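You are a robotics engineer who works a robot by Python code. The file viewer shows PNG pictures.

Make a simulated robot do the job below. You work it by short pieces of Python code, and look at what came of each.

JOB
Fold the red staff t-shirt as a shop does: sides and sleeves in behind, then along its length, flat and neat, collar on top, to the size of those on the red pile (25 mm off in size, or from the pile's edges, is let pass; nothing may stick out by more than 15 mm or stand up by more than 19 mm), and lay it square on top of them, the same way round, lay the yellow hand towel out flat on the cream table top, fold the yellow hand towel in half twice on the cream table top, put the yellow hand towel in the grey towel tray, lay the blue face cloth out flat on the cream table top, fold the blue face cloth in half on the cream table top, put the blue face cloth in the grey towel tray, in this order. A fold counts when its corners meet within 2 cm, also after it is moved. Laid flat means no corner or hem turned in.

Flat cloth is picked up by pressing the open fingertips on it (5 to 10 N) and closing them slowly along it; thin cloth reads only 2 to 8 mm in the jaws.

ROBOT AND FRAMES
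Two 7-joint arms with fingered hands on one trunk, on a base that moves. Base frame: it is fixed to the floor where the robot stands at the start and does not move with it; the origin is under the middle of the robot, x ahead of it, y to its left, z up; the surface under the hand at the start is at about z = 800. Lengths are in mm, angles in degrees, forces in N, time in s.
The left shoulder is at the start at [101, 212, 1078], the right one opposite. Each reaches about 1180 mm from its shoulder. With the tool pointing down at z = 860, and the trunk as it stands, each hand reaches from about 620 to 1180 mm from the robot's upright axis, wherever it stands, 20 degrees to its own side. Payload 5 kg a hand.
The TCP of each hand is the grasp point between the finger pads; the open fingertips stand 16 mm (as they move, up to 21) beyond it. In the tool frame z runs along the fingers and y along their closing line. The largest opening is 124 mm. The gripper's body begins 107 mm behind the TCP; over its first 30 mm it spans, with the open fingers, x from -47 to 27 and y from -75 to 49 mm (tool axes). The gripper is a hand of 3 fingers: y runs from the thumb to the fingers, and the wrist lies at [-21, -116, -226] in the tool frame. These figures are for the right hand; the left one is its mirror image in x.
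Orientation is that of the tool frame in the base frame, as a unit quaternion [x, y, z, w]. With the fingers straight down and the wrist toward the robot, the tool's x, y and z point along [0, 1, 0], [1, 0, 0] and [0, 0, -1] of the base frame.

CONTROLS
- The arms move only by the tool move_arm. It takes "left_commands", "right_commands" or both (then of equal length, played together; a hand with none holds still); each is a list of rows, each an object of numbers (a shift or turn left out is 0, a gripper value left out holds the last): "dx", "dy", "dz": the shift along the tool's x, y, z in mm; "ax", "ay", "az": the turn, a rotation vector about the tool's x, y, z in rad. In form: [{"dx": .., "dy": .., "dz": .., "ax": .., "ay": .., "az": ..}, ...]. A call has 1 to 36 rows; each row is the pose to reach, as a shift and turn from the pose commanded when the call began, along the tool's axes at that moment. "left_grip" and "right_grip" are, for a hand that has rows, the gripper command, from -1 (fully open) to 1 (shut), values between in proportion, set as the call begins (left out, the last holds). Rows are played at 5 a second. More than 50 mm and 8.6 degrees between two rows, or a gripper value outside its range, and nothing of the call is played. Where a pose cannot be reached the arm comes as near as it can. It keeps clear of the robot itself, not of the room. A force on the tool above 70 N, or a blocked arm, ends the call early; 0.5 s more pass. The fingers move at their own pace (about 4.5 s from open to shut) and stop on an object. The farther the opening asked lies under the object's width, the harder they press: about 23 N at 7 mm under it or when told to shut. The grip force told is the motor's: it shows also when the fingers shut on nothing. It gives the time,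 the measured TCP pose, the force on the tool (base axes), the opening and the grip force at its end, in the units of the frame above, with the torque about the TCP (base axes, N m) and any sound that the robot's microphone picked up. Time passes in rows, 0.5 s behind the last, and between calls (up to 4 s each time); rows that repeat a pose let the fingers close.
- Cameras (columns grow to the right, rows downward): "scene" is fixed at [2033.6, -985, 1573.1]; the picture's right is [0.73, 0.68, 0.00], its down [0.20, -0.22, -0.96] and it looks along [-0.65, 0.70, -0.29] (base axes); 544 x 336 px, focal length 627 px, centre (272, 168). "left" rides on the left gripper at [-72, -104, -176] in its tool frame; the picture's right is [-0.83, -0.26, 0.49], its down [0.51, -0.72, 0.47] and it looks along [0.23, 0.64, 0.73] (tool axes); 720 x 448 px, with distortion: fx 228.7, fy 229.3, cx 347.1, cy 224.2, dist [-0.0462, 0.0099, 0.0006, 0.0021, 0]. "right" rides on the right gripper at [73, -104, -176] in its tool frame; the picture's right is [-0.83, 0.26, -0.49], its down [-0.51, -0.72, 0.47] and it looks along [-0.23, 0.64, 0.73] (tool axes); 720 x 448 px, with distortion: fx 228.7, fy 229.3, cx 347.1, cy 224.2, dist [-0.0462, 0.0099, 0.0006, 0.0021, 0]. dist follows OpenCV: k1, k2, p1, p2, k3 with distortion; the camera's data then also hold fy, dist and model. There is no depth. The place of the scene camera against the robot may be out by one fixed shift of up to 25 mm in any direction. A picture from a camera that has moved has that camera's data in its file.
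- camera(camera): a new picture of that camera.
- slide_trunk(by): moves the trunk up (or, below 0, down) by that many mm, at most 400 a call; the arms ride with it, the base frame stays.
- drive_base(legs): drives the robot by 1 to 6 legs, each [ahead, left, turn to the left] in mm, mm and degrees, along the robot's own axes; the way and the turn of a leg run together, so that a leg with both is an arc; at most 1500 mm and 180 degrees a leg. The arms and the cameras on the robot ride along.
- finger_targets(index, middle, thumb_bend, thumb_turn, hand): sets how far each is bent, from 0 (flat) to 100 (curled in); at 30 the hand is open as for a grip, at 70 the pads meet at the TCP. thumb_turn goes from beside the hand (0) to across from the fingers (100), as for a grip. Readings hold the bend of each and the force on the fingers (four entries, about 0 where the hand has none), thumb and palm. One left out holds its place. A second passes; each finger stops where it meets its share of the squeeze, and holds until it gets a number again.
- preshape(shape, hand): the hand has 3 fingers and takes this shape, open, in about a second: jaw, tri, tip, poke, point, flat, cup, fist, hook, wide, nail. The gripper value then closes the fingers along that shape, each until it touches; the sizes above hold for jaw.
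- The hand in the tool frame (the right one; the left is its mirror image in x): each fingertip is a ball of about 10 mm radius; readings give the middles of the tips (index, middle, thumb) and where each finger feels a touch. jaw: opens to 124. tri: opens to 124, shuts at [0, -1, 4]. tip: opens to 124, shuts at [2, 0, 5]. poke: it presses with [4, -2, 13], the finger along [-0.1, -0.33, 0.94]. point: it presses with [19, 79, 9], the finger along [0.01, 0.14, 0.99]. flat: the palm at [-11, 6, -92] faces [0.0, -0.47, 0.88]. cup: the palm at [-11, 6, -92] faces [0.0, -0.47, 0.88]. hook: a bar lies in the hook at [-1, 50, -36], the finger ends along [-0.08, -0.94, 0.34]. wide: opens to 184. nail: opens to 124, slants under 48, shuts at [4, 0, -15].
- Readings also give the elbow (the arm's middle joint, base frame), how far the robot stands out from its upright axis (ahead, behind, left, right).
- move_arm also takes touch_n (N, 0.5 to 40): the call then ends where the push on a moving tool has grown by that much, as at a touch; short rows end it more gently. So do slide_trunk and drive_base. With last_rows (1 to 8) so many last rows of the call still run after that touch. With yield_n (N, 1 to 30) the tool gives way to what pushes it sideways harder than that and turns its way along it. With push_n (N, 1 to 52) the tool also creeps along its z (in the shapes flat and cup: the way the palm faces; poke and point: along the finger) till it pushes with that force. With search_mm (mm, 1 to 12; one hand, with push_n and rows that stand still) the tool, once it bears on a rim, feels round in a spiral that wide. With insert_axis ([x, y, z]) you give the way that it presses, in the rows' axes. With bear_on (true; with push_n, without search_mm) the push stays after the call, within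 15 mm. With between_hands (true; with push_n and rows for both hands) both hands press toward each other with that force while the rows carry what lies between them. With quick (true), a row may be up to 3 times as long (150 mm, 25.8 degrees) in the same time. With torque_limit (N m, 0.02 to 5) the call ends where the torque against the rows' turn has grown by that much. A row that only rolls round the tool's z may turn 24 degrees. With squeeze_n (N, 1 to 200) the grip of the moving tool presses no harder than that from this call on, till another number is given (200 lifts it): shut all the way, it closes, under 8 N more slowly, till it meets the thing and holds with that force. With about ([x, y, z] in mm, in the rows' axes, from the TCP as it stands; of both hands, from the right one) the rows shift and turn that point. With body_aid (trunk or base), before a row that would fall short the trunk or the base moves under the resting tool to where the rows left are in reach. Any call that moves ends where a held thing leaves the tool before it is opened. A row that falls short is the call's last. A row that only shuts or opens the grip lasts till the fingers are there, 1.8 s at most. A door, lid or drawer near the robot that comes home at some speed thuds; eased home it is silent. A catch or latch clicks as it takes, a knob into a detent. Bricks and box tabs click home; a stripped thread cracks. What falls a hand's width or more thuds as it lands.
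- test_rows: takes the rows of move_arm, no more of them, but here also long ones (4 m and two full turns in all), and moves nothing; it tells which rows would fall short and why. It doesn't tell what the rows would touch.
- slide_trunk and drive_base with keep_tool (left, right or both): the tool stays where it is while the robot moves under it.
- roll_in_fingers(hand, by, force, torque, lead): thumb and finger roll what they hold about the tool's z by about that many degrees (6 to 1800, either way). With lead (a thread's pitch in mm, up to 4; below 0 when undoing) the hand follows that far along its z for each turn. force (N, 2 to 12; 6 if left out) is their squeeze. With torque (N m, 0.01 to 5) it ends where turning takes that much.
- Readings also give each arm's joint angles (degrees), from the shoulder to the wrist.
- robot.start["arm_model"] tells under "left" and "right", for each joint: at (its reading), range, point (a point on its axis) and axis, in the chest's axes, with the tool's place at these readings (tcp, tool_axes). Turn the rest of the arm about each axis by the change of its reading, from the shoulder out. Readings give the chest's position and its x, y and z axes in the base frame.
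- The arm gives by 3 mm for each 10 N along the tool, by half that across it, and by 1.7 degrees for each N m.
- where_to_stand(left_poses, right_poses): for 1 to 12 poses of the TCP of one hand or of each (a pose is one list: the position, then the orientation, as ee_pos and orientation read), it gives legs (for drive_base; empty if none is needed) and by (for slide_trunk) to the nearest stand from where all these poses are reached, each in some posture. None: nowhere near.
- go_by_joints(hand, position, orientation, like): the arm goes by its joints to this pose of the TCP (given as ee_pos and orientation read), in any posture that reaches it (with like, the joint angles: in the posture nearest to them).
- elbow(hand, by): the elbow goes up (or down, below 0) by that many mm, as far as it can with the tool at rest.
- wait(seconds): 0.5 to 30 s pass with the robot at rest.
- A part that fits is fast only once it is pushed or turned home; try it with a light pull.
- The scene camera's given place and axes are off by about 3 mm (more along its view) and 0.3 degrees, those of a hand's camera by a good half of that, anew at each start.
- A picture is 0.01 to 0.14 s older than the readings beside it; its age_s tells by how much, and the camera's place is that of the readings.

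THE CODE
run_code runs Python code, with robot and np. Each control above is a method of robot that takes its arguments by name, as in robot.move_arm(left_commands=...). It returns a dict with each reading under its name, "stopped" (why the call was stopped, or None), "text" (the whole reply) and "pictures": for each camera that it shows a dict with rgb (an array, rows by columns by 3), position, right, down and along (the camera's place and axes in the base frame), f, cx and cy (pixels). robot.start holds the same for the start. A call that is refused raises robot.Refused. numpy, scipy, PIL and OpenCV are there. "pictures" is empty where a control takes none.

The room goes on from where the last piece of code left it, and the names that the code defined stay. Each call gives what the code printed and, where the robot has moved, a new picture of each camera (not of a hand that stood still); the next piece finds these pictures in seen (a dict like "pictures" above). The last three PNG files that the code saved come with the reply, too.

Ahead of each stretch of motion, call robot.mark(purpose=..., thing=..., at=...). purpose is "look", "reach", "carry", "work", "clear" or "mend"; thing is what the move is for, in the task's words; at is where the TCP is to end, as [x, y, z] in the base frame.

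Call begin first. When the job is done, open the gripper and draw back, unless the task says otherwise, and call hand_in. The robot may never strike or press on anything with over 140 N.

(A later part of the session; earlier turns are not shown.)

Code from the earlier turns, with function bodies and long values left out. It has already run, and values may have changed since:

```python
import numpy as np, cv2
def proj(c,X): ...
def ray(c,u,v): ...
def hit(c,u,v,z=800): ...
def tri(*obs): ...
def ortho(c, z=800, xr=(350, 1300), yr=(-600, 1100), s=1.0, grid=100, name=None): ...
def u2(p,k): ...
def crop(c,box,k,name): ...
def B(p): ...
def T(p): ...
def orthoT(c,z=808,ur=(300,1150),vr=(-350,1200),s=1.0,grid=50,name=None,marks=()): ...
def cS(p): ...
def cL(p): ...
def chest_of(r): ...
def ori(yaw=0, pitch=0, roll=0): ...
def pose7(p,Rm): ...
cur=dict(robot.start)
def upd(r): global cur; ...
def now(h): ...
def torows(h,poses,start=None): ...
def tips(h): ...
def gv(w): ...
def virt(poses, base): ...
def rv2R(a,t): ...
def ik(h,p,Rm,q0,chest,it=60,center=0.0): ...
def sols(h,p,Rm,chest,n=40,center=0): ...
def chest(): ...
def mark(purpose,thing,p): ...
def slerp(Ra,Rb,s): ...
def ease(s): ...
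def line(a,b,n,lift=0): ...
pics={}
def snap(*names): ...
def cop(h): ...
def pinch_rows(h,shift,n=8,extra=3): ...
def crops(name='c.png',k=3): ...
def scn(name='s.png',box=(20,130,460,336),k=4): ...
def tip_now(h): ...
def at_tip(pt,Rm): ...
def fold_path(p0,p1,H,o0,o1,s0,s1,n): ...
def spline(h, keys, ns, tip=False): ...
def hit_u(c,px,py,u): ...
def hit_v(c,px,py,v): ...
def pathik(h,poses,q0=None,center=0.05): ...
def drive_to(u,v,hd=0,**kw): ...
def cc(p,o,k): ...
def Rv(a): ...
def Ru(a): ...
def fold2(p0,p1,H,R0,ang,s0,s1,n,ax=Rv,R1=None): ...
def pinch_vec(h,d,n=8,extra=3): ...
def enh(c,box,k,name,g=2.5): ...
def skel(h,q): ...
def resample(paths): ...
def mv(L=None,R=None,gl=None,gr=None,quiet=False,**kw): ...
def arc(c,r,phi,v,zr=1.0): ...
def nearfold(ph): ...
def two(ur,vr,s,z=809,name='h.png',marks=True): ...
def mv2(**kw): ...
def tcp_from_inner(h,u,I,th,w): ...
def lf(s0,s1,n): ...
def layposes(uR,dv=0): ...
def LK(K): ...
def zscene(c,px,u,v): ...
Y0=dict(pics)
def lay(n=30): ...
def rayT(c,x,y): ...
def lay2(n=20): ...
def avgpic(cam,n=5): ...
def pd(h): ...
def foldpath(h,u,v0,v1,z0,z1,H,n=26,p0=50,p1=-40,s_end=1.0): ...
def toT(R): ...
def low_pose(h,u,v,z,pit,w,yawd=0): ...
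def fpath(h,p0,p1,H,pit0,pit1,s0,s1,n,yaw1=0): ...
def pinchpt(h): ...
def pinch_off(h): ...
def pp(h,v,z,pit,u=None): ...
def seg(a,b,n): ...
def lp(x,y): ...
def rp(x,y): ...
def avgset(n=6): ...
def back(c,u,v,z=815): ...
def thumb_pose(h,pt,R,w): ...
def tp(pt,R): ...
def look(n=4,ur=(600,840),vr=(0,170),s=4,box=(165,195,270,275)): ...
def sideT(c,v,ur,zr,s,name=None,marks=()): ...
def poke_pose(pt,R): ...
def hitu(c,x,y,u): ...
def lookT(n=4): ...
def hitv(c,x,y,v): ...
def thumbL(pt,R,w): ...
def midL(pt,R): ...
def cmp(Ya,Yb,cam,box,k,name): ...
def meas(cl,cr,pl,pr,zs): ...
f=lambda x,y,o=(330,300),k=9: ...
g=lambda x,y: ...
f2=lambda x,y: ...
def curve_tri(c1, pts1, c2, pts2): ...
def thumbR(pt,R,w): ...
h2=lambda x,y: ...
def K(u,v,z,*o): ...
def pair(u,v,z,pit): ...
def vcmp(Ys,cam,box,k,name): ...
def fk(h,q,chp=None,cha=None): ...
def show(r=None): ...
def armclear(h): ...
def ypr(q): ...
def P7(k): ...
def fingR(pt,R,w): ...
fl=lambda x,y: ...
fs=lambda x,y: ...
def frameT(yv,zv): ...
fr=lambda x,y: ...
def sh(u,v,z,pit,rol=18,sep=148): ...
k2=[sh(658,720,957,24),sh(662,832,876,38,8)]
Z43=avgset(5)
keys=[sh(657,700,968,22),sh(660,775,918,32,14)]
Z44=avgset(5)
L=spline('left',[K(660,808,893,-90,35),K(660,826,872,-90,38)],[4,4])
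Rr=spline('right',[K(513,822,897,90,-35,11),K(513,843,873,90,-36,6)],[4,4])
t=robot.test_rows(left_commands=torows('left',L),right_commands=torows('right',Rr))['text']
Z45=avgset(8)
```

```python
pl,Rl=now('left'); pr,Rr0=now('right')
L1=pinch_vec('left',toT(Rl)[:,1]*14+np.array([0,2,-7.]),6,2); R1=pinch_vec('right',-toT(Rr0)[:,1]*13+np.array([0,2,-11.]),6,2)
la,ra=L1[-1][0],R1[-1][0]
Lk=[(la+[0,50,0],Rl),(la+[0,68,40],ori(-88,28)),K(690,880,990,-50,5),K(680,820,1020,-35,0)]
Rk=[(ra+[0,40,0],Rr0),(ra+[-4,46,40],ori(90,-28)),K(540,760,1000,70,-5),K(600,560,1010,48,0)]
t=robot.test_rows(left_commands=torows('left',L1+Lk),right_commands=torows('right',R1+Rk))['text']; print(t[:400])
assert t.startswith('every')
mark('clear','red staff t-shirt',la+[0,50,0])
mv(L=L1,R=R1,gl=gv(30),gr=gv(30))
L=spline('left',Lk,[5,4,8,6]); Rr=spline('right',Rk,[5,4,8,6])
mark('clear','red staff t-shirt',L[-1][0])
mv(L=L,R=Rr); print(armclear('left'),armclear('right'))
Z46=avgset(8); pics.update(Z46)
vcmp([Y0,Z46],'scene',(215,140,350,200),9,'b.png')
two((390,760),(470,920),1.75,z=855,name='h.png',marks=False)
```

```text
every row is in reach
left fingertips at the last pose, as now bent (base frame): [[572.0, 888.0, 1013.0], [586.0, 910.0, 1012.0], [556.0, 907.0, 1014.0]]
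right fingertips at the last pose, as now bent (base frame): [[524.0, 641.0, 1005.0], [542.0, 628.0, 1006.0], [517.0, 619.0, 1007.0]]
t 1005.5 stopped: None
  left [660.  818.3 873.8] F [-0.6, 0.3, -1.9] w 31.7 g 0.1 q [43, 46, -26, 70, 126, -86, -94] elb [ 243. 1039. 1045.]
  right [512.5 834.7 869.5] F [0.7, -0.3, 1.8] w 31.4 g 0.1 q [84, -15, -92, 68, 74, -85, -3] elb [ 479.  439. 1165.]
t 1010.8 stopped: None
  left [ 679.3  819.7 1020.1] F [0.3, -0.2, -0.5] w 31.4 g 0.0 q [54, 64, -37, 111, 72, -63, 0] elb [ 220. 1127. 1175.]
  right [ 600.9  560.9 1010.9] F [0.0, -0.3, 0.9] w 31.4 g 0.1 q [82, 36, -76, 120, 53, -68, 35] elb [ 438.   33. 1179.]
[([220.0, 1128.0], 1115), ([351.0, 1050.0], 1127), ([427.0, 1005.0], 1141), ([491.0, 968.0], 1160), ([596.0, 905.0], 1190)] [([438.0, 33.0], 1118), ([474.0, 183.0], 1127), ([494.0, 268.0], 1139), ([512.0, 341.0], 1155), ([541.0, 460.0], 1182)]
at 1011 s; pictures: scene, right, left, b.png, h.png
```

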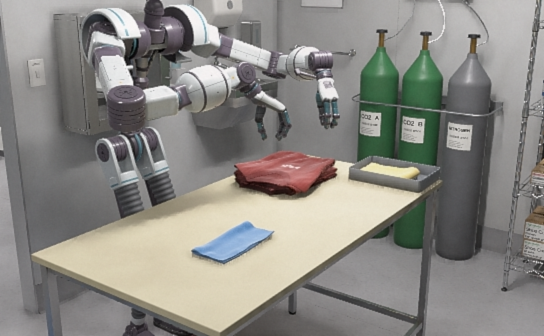

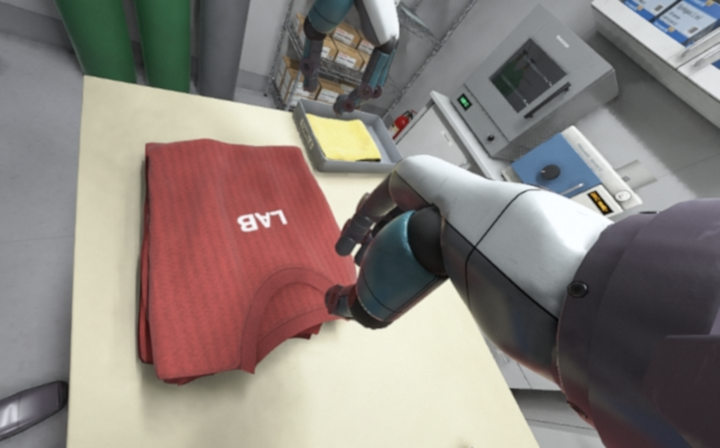

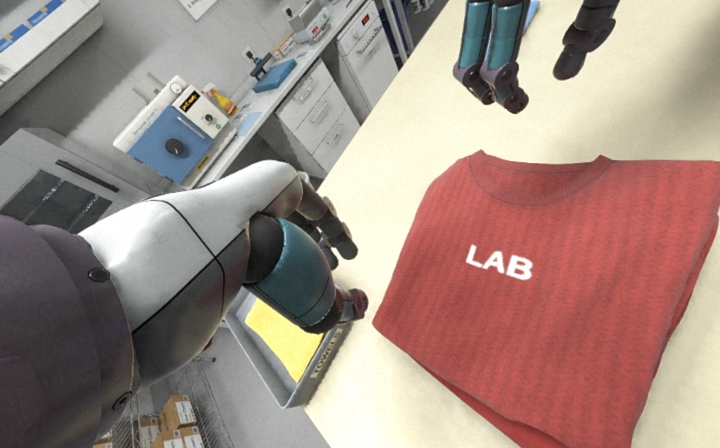

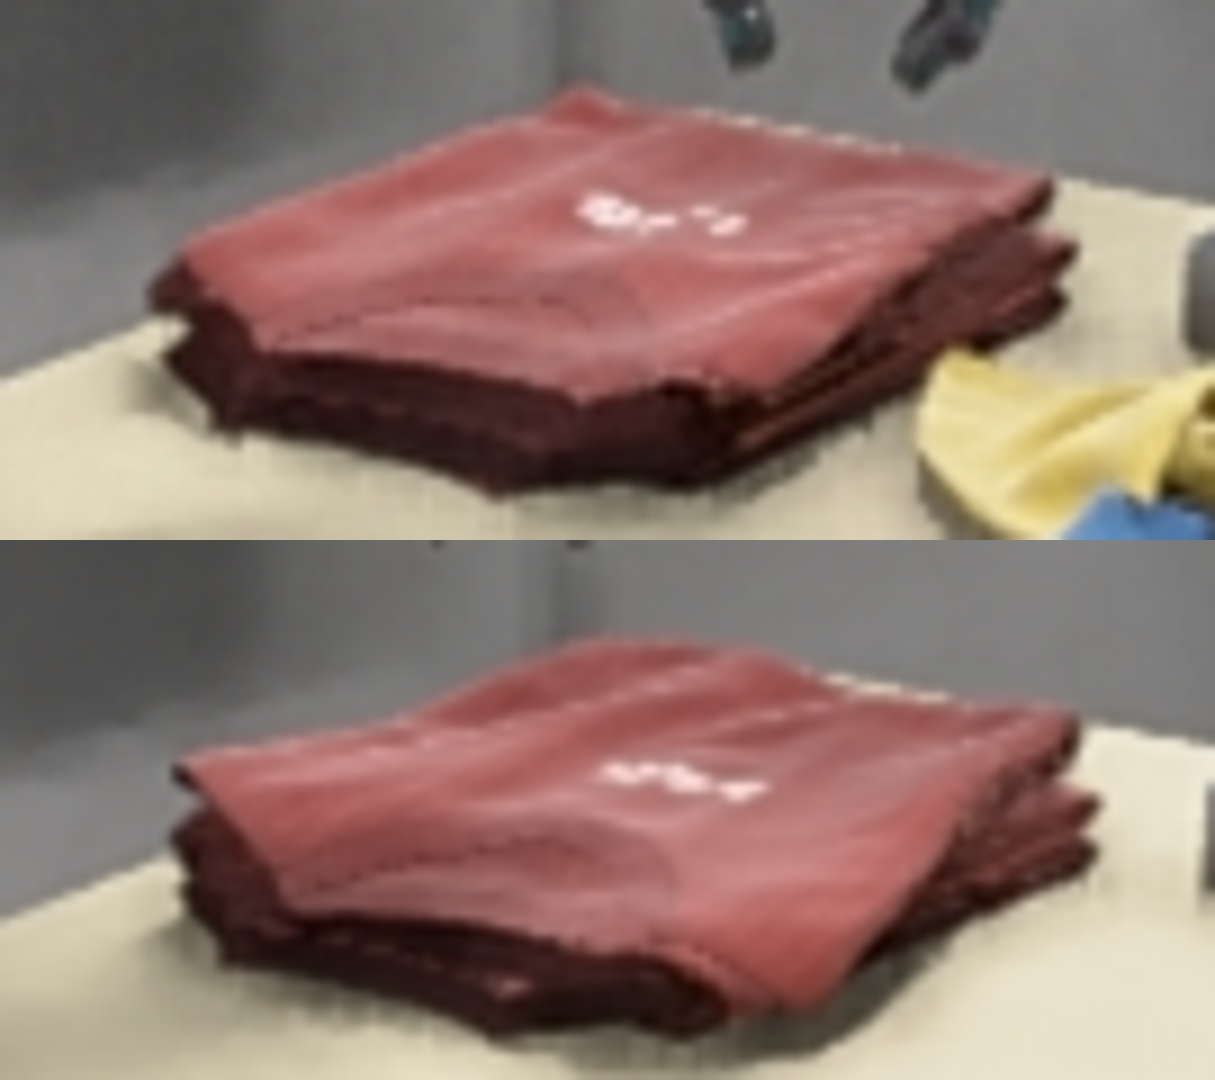

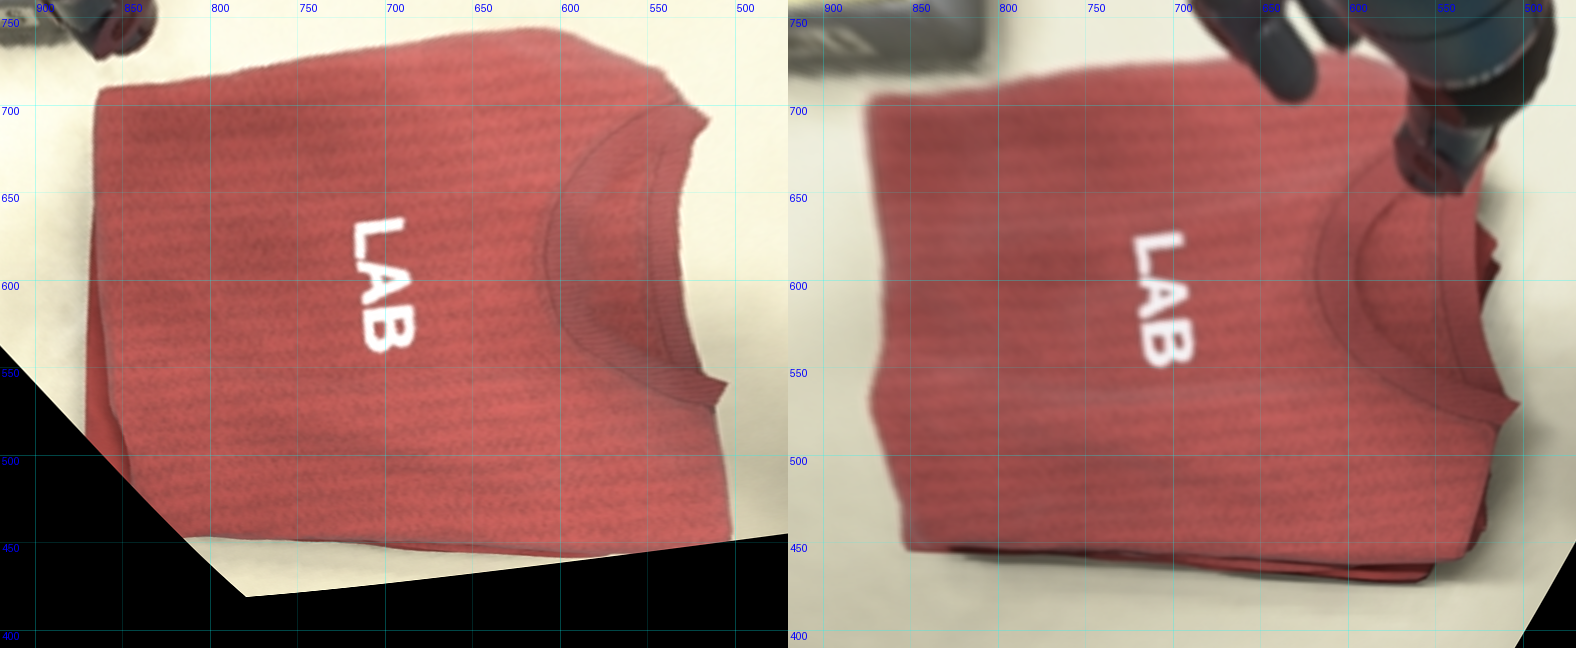

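```python
crop(Z46['right'],(110,120,400,400),4,'a.png'); crop(Z46['left'],(360,130,720,448),4,'b.png')
crop(Z46['scene'],(225,150,345,200),12,'c.png')
```

```text
at 1011 s; pictures: a.png, b.png, c.png
```

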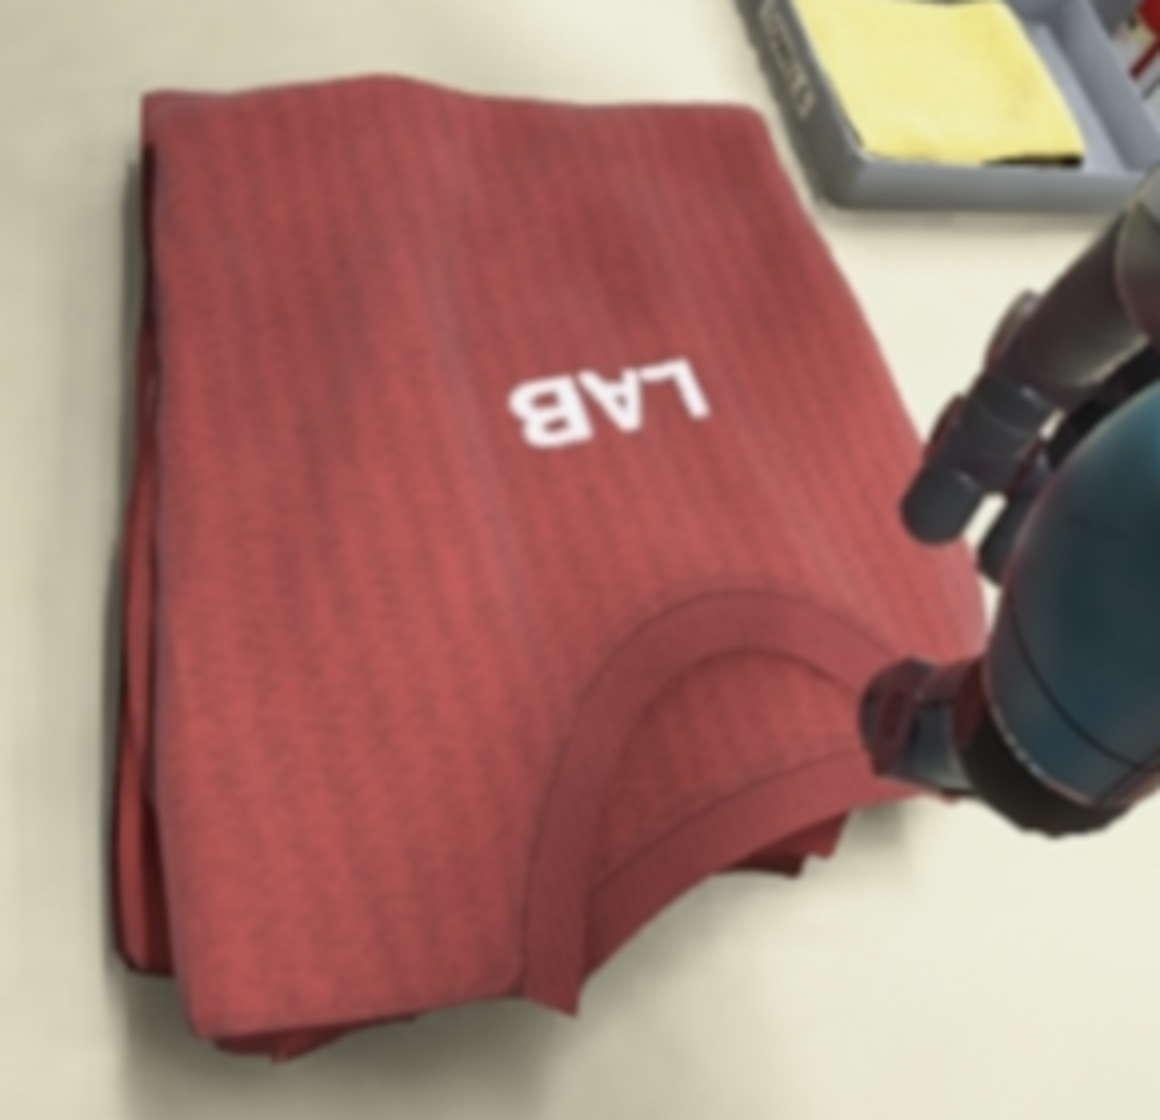

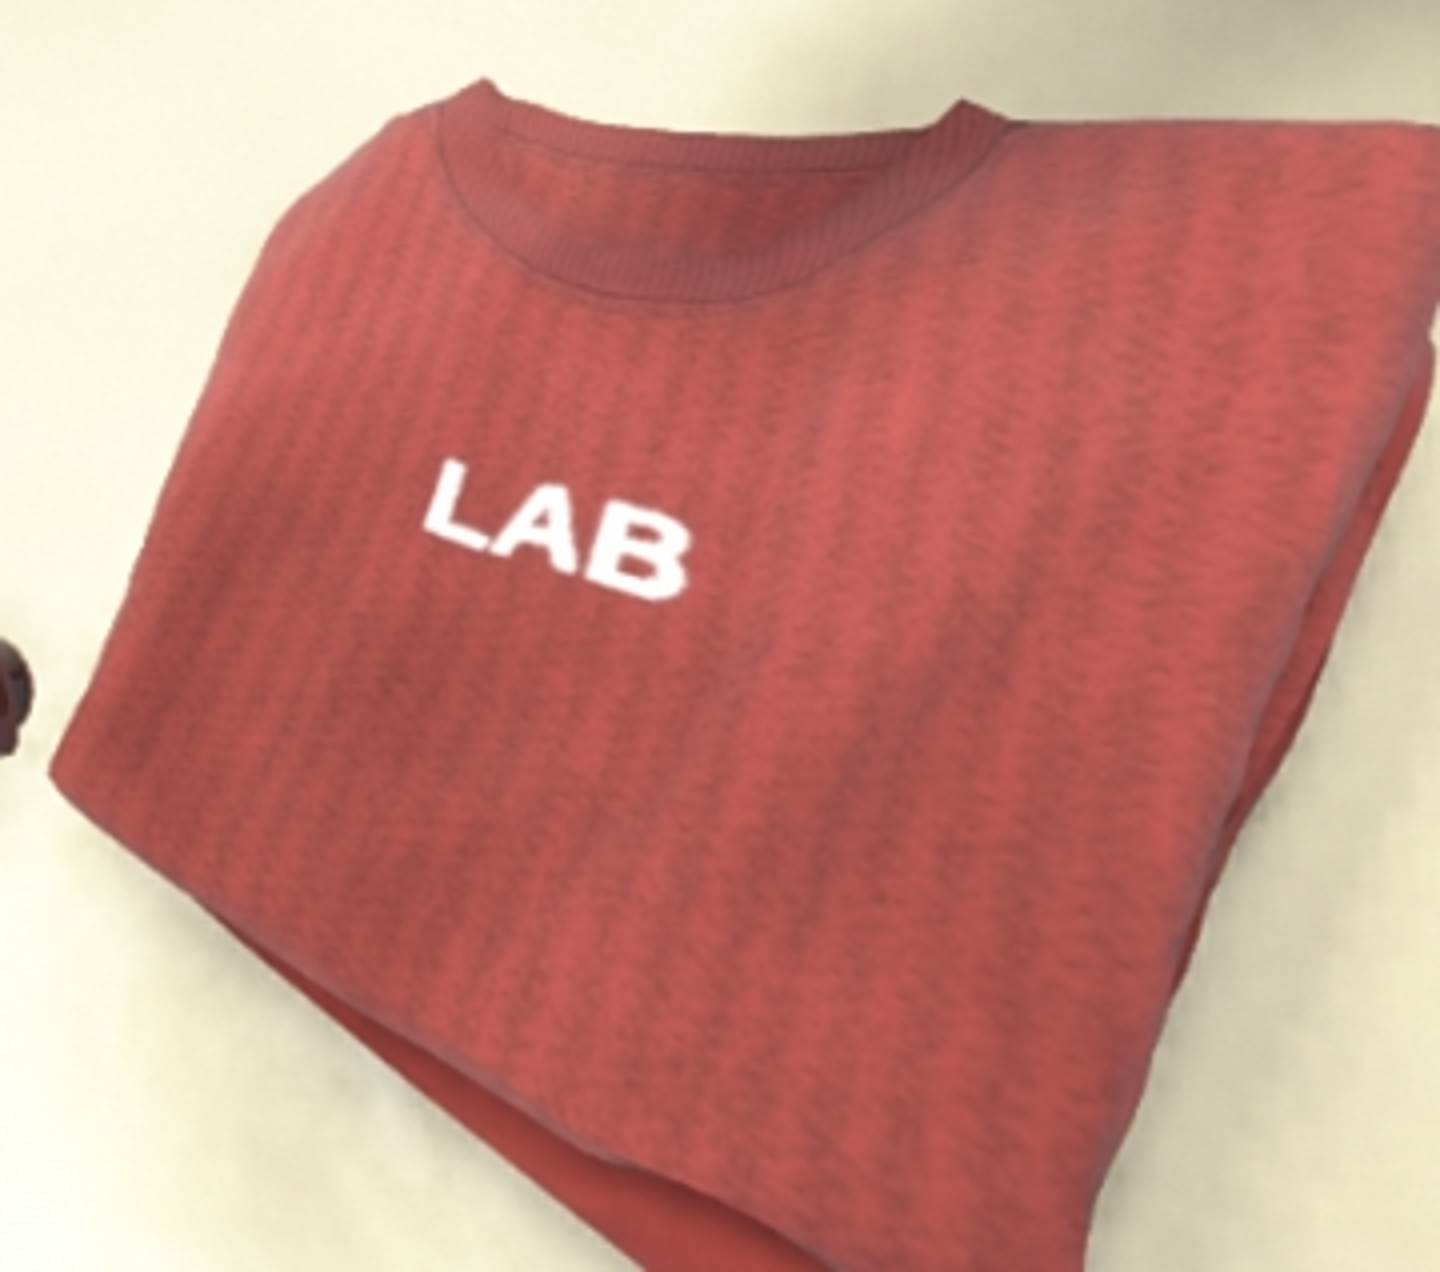

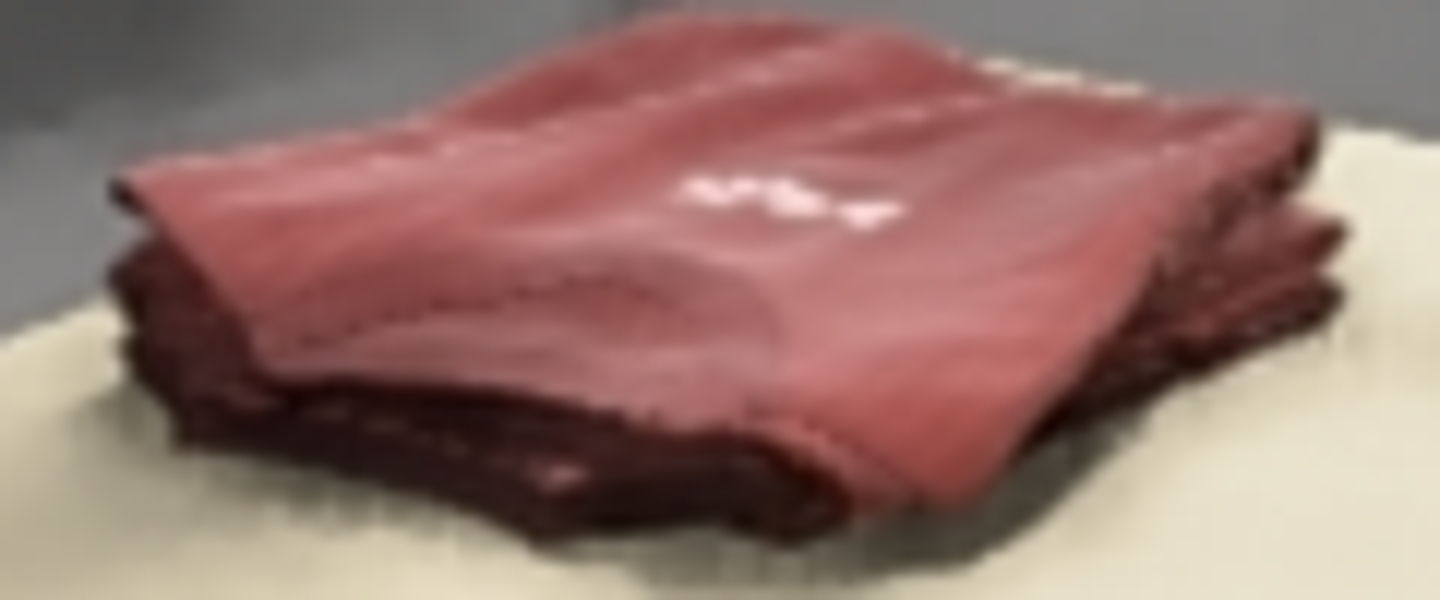

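```python
cl,cr,cs=Z46['left'],Z46['right'],Z46['scene']
fl=lambda x,y:(cl,*f(x,y,(360,130),4)); fr=lambda x,y:(cr,*f(x,y,(110,120),4)); fs=lambda x,y:(cs,*f(x,y,(225,150),12))
for nm,ob in [('L corner',[fl(424,527),fr(686,361)]),('L top',[fl(452,461),fr(705,415)]),('B',[fl(665,601),fr(515,385)]),('collar near',[fl(963,99),fr(576,1016)]),('collar near s',[fl(963,99),fs(275,375)]),('collar low',[fl(690,303),fr(720,592)]),('collar far',[fl(485,78),fs(690,432)]),('collar far b',[fl(485,78),fs(860,510)]),
  ('sh near',[fr(200,1035),fs(120,180)]),('sh near L',[fr(200,1035),fl(1445,128)]),('FL',[fl(50,772),fr(758,108)]),('FL s',[fl(50,772),fs(1312,108)]),('NL',[fr(145,95),fs(680,15)]),('hump',[fl(625,1165),fr(385,73)]),('hump s',[fr(385,73),fs(880,25)]),('far sh',[fl(280,220),fs(975,495)]),('hem near',[fr(135,968),fs(115,275)])]:
    X,res=tri(*ob); print(nm,T(X).round(0),[float(x) for x in res])
```

```text
L corner [627. 719. 859.] [4.3, 4.3]
L top [629. 693. 859.] [4.5, 4.5]
B [557. 713. 860.] [4.4, 4.4]
collar near [536. 500. 849.] [5.2, 5.2]
collar near s [539. 495. 847.] [1.8, 1.8]
collar low [594. 615. 877.] [8.0, 8.0]
collar far [688. 510. 854.] [5.0, 5.0]
collar far b [716. 513. 838.] [21.6, 21.6]
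sh near [445. 534. 884.] [0.3, 0.3]
sh near L [453. 533. 886.] [6.9, 6.9]
FL [699. 861. 870.] [3.1, 3.1]
FL s [696. 857. 876.] [4.0, 4.0]
NL [448. 839. 869.] [0.6, 0.6]
hump [524. 852. 877.] [0.7, 0.7]
hump s [524. 851. 876.] [1.0, 1.0]
far sh [749. 584. 827.] [11.4, 11.4]
hem near [428. 555. 844.] [2.0, 2.0]
at 1011 s; pictures: none, as the robot has not moved
```

```python
L=spline('left',[K(520,800,960,-80,1),K(480,795,895,-90,1),K(480,795,872,-90,1)],[8,5,4])
Rr=spline('right',[K(520,570,965,80,1),K(480,580,910,90,1),K(480,580,874,90,1)],[8,5,4])
t=robot.test_rows(left_commands=torows('left',L+[K(480,823,868,-90,1)]),right_commands=torows('right',Rr+[K(462,608,868,90,1)]))['text']; print(t[:300])
assert t.startswith('every')
mark('mend','red staff t-shirt',L[-1][0])
r=mv(L=L,R=Rr)
print(armclear('left'),armclear('right'),cur['left_finger forces'],cur['right_finger forces'])
Z47=avgset(5); pics.update(Z47)
crop(Z47['scene'],(215,130,350,200),9,'b.png')
```

```text
every row is in reach
left fingertips at the last pose, as now bent (base frame): [[369.0, 852.0, 863.0], [392.0, 855.0, 863.0], [370.0, 903.0, 865.0]]
right fingertips at the last pose, as now bent (base frame): [[371.0, 685.0, 863.0], [395.0, 688.0, 863.0], [386.0, 636.0, 865.0]]
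t 1014.6 stopped: None
  left [480.8 795.8 872.5] F [0.2, -0.3, 0.0] w 31.4 g 0.1 q [35, 72, -40, 117, 99, -60, -64] elb [ 140. 1154. 1184.]
  right [480.2 579.9 873.7] F [0.1, 0.0, 1.6] w 31.4 g 0.0 q [75, 36, -87, 119, 67, -51, -10] elb [ 410.   28. 1129.]
[([139.0, 1153.0], 1124), ([266.0, 1069.0], 1081), ([339.0, 1022.0], 1064), ([400.0, 981.0], 1056), ([502.0, 914.0], 1042)] [([409.0, 27.0], 1069), ([441.0, 179.0], 1046), ([460.0, 265.0], 1040), ([475.0, 339.0], 1041), ([501.0, 460.0], 1043)] [0.1, 0.0, 0.1, 0.1, 0.0, 0.1] [0.1, 0.0, 0.1, 0.0, 0.1, 0.1]
at 1015 s; pictures: scene, right, left, b.png
```

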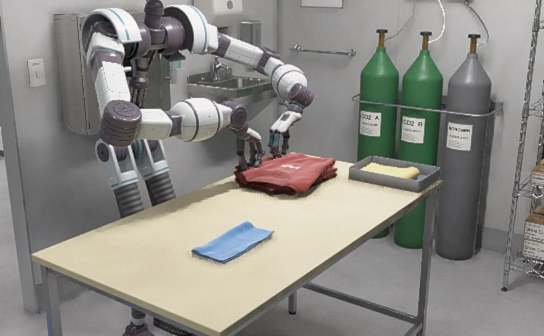

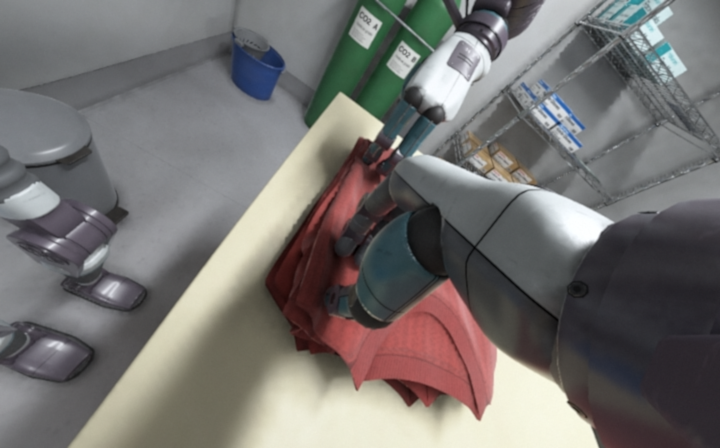

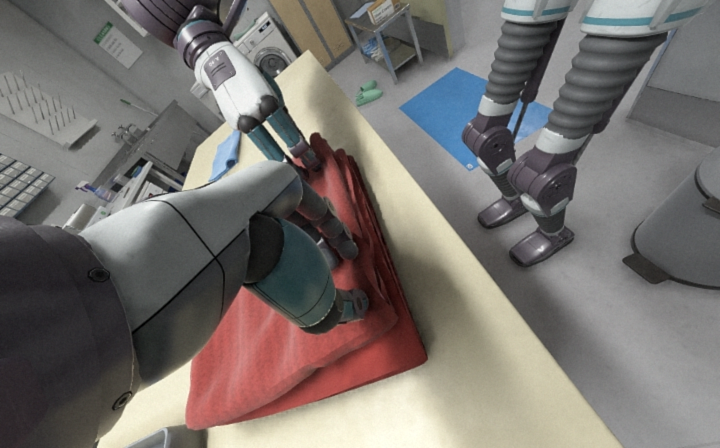

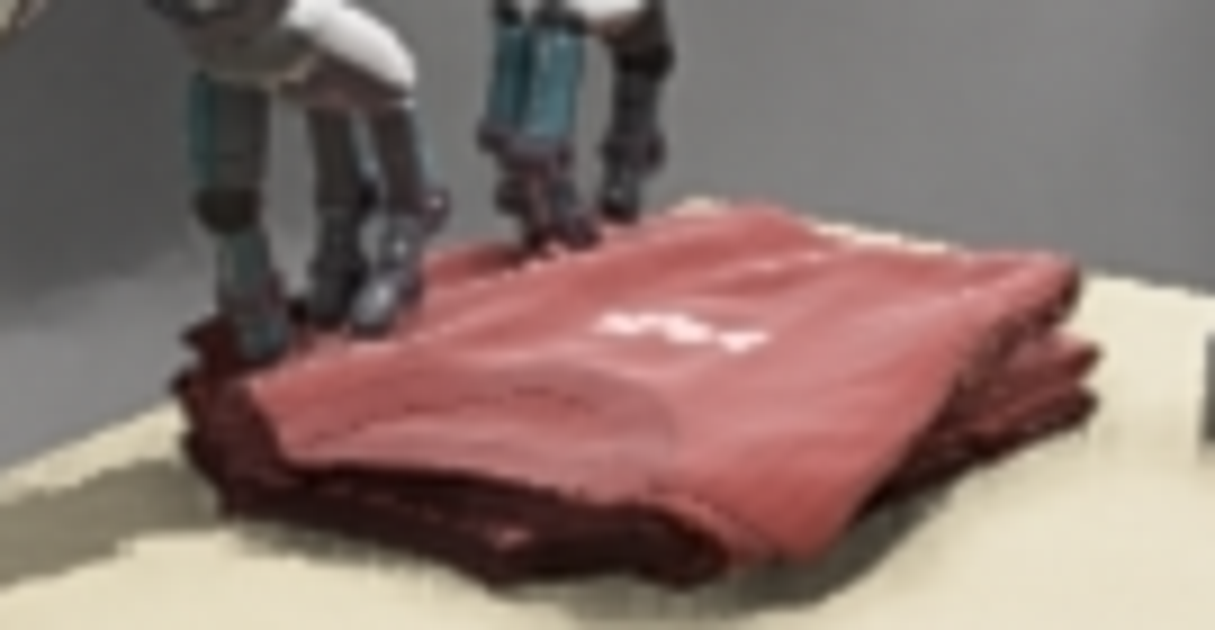

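```python
pl,Rl=now('left'); pr,Rr0=now('right')
L=[(pl+[0,0,-1.5],Rl),(pl+[0,0,-3],Rl)]; L+=seg(L[-1],pl+np.array([0,27,-3.]),9)
Rr=[(pr+[0,0,-2],Rr0),(pr+[0,0,-4],Rr0)]; Rr+=seg(Rr[-1],pr+np.array([-18,26,-4.]),9)
mark('mend','red staff t-shirt',L[-1][0])
r=mv(L=L,R=Rr)
Z48=avgset(6); pics.update(Z48)
vcmp([Z47,Z48],'scene',(215,140,350,200),9,'b.png')
cmp(Z47,Z48,'right',(240,110,520,448),3,'a.png')
cmp(Z47,Z48,'left',(170,110,450,448),3,'c.png')
```

```text
t 1017.2 stopped: None
  left [480.1 822.6 869. ] F [0.6, -1.0, -0.2] w 31.9 g 0.1 q [33, 74, -39, 115, 102, -60, -69] elb [ 130. 1159. 1198.]
  right [462.  605.5 870.7] F [0.3, -0.4, 1.4] w 31.2 g 0.1 q [74, 34, -87, 119, 63, -52, -6] elb [ 415.   48. 1115.]
at 1018 s; pictures: scene, right, left, b.png, a.png, c.png
```

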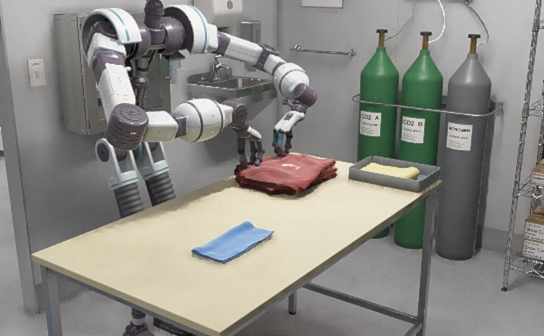

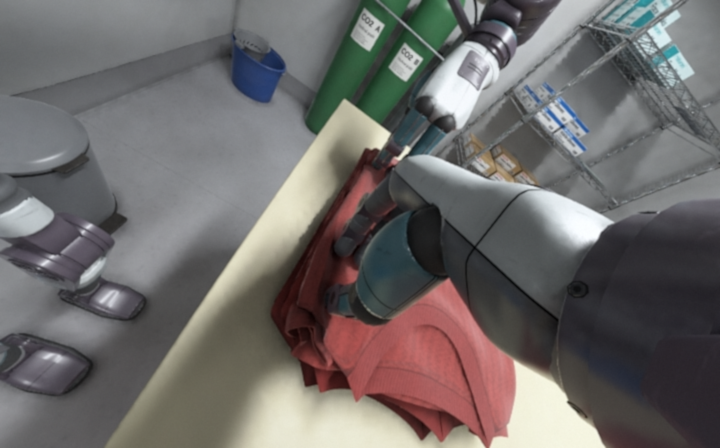

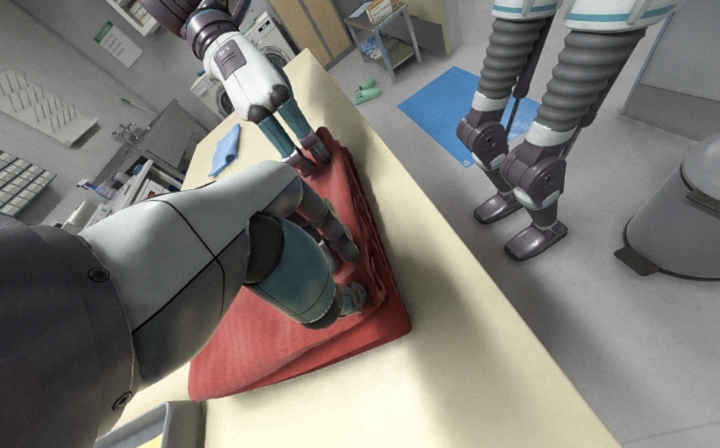

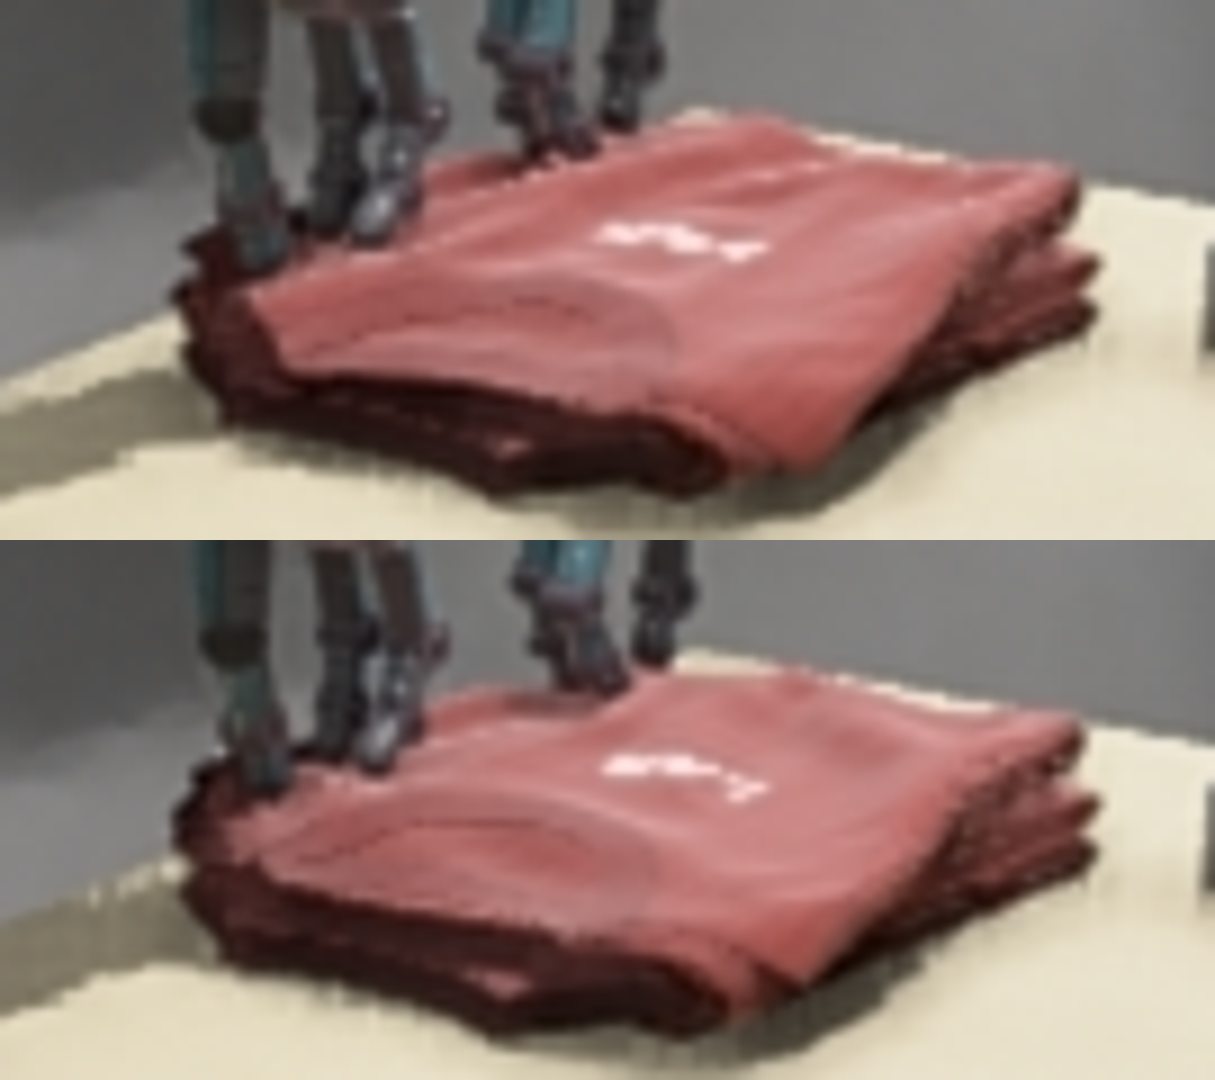

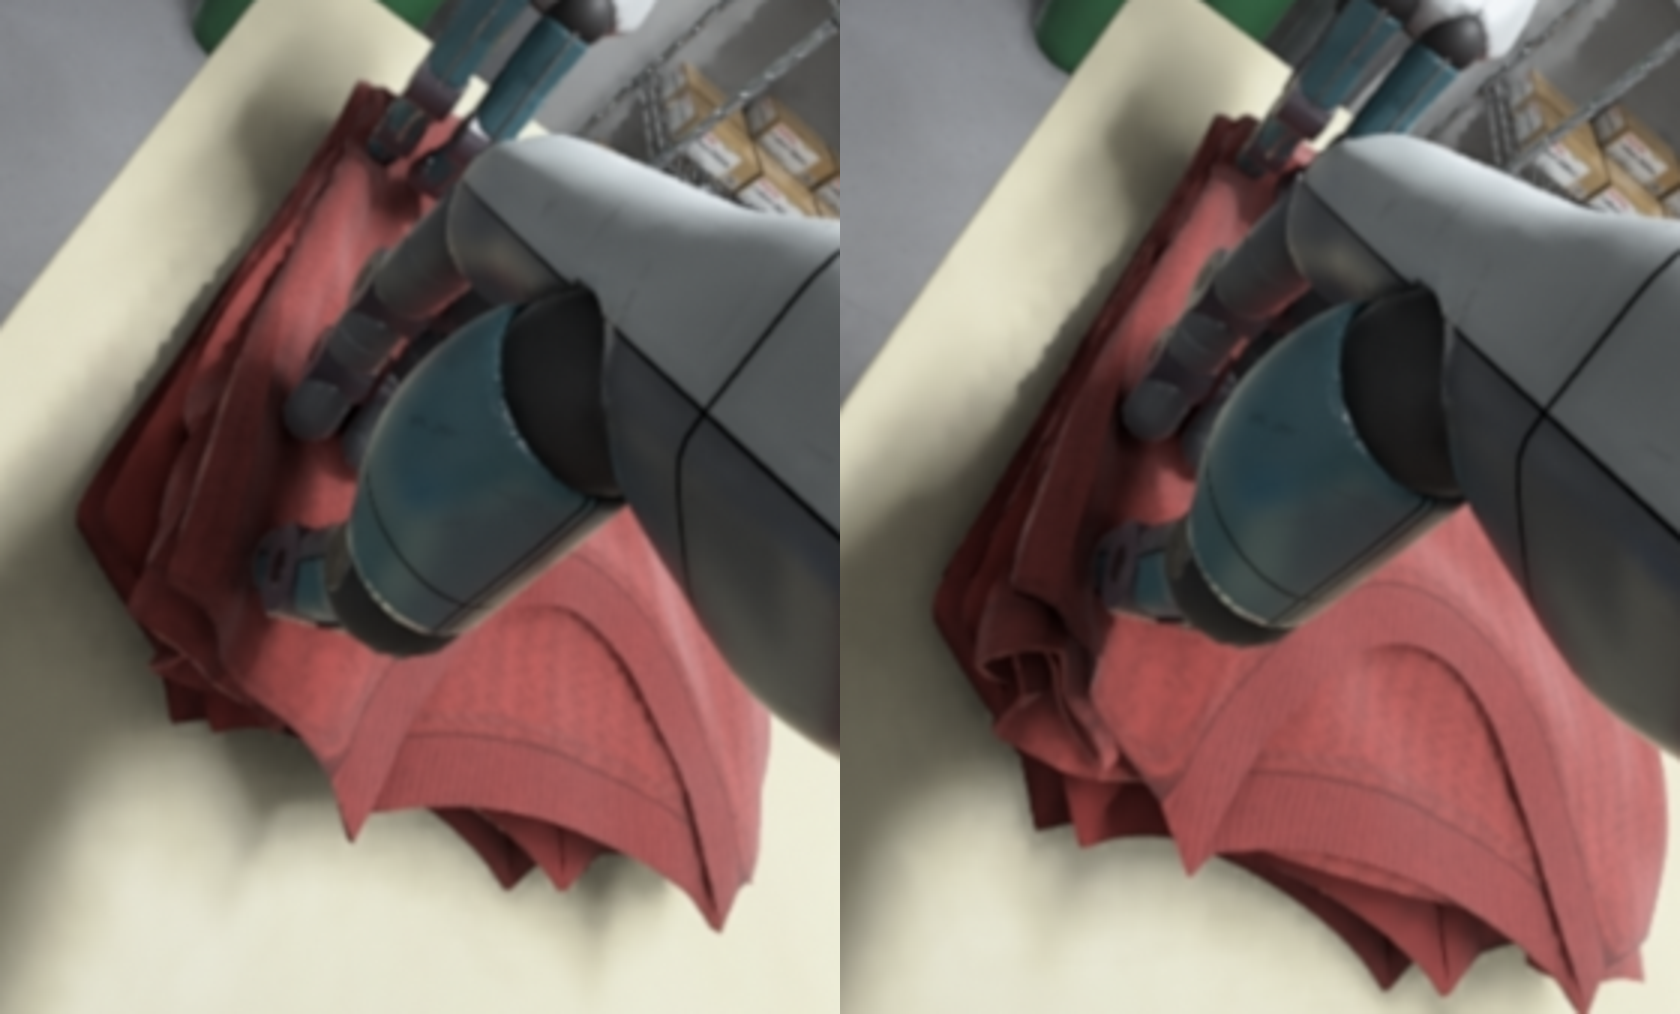

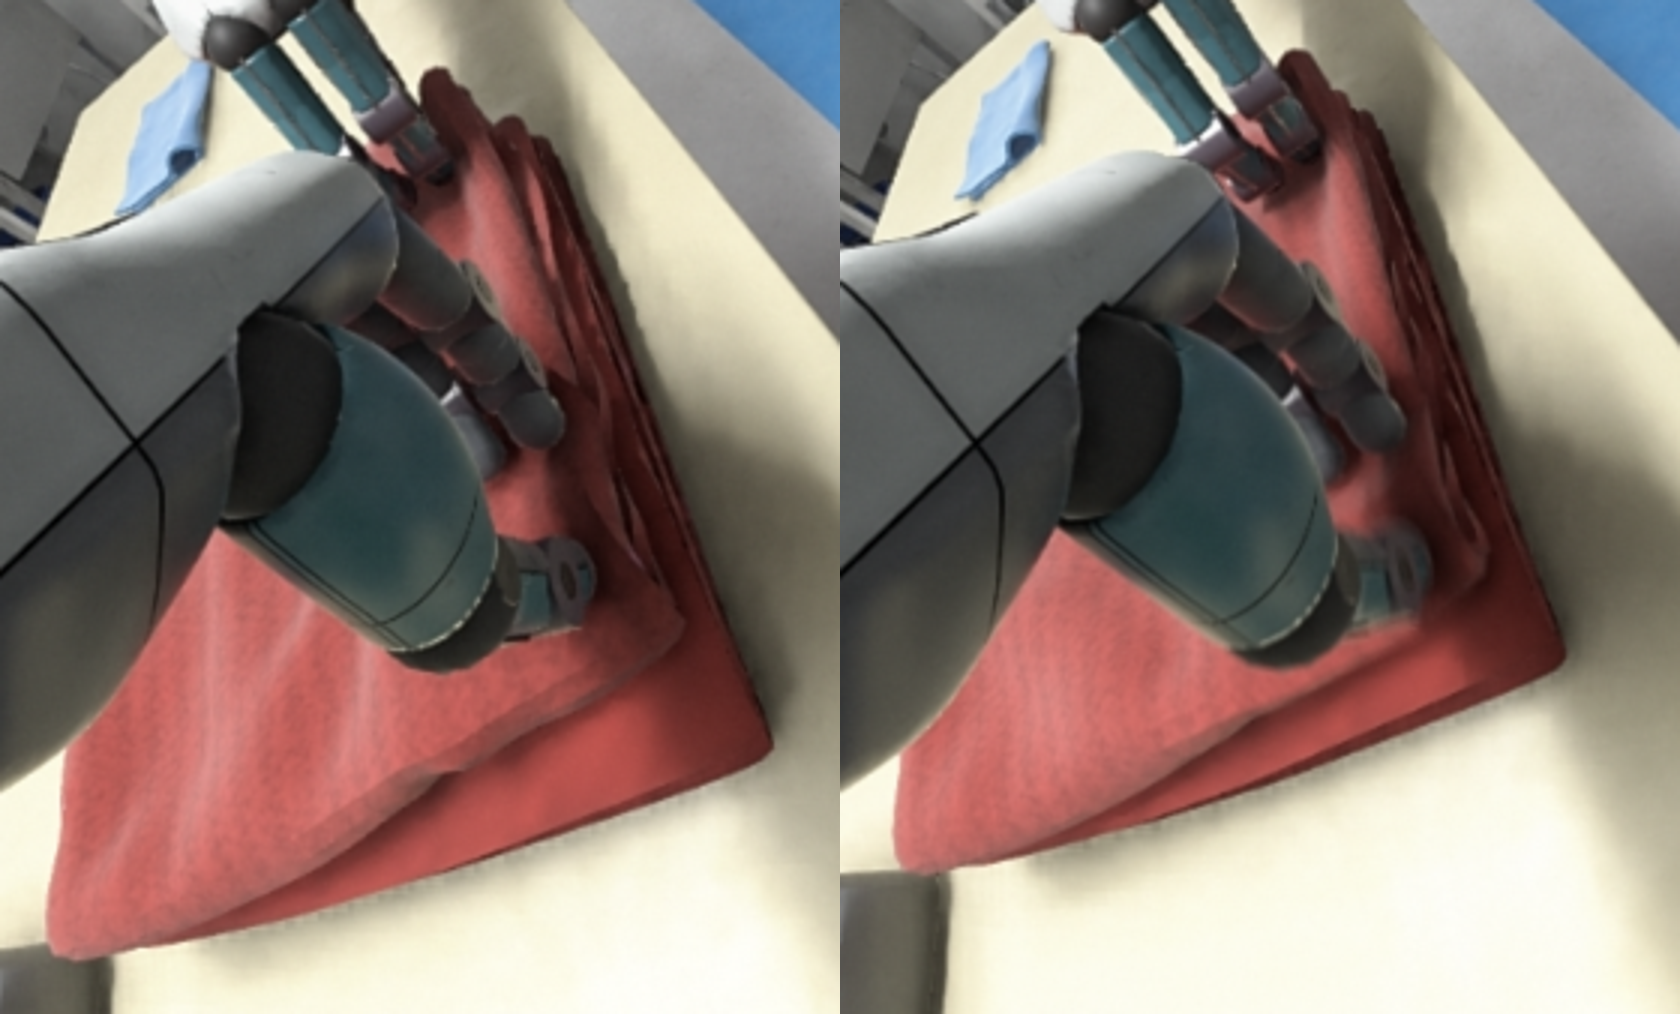

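```python
pl,Rl=now('left'); pr,Rr0=now('right')
L=spline('left',[(pl+[0,0,25],Rl),K(560,830,980,-65,1),K(650,800,1010,-40,0)],[3,7,6])
Rr=spline('right',[(pr+[0,0,25],Rr0),K(500,520,935,85,12),K(545,440,890,80,28)],[3,7,6])
t=robot.test_rows(left_commands=torows('left',L),right_commands=torows('right',Rr))['text']; print(t[:300])
assert t.startswith('every')
mark('look','red staff t-shirt',Rr[-1][0])
r=mv(L=L,R=Rr); print(armclear('left'),armclear('right'))
Z49=avgset(6); pics.update(Z49)
print(T(Z49['right']['position']),back(Z49['right'],470,545,850))
crop(Z49['right'],(130,130,430,370),5,'a.png')
orthoT(Z49['left'],860,(390,760),(470,920),2,name='h.png')
vcmp([Y0,Z49],'scene',(215,140,350,200),9,'b.png')
```

```text
every row is in reach
left fingertips at the last pose, as now bent (base frame): [[559.0, 858.0, 1004.0], [571.0, 878.0, 1005.0], [527.0, 888.0, 1006.0]]
right fingertips at the last pose, as now bent (base frame): [[479.0, 530.0, 897.0], [503.0, 529.0, 897.0], [485.0, 484.0, 875.0]]
t 1022.5 stopped: None
  left [ 650.6  800.8 1009.7] F [0.1, -0.1, -0.8] w 28.3 g 0.0 q [52, 66, -38, 114, 75, -62, -2] elb [ 209. 1134. 1180.]
  right [545.7 440.2 889. ] F [-0.1, -0.4, 0.8] w 31.4 g 0.0 q [58, 58, -71, 114, 114, -28, -63] elb [ 259. -104. 1134.]
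[([208.0, 1134.0], 1120), ([337.0, 1049.0], 1127), ([411.0, 1001.0], 1138), ([473.0, 960.0], 1154), ([576.0, 893.0], 1180)] [([259.0, -104.0], 1074), ([354.0, 13.0], 1027), ([409.0, 80.0], 1007), ([455.0, 137.0], 997), ([531.0, 231.0], 979)]
[444.63585721 281.08881956 996.        ] [268.88354337 216.05028929]
at 1022 s; pictures: scene, right, left, a.png, h.png, b.png
```

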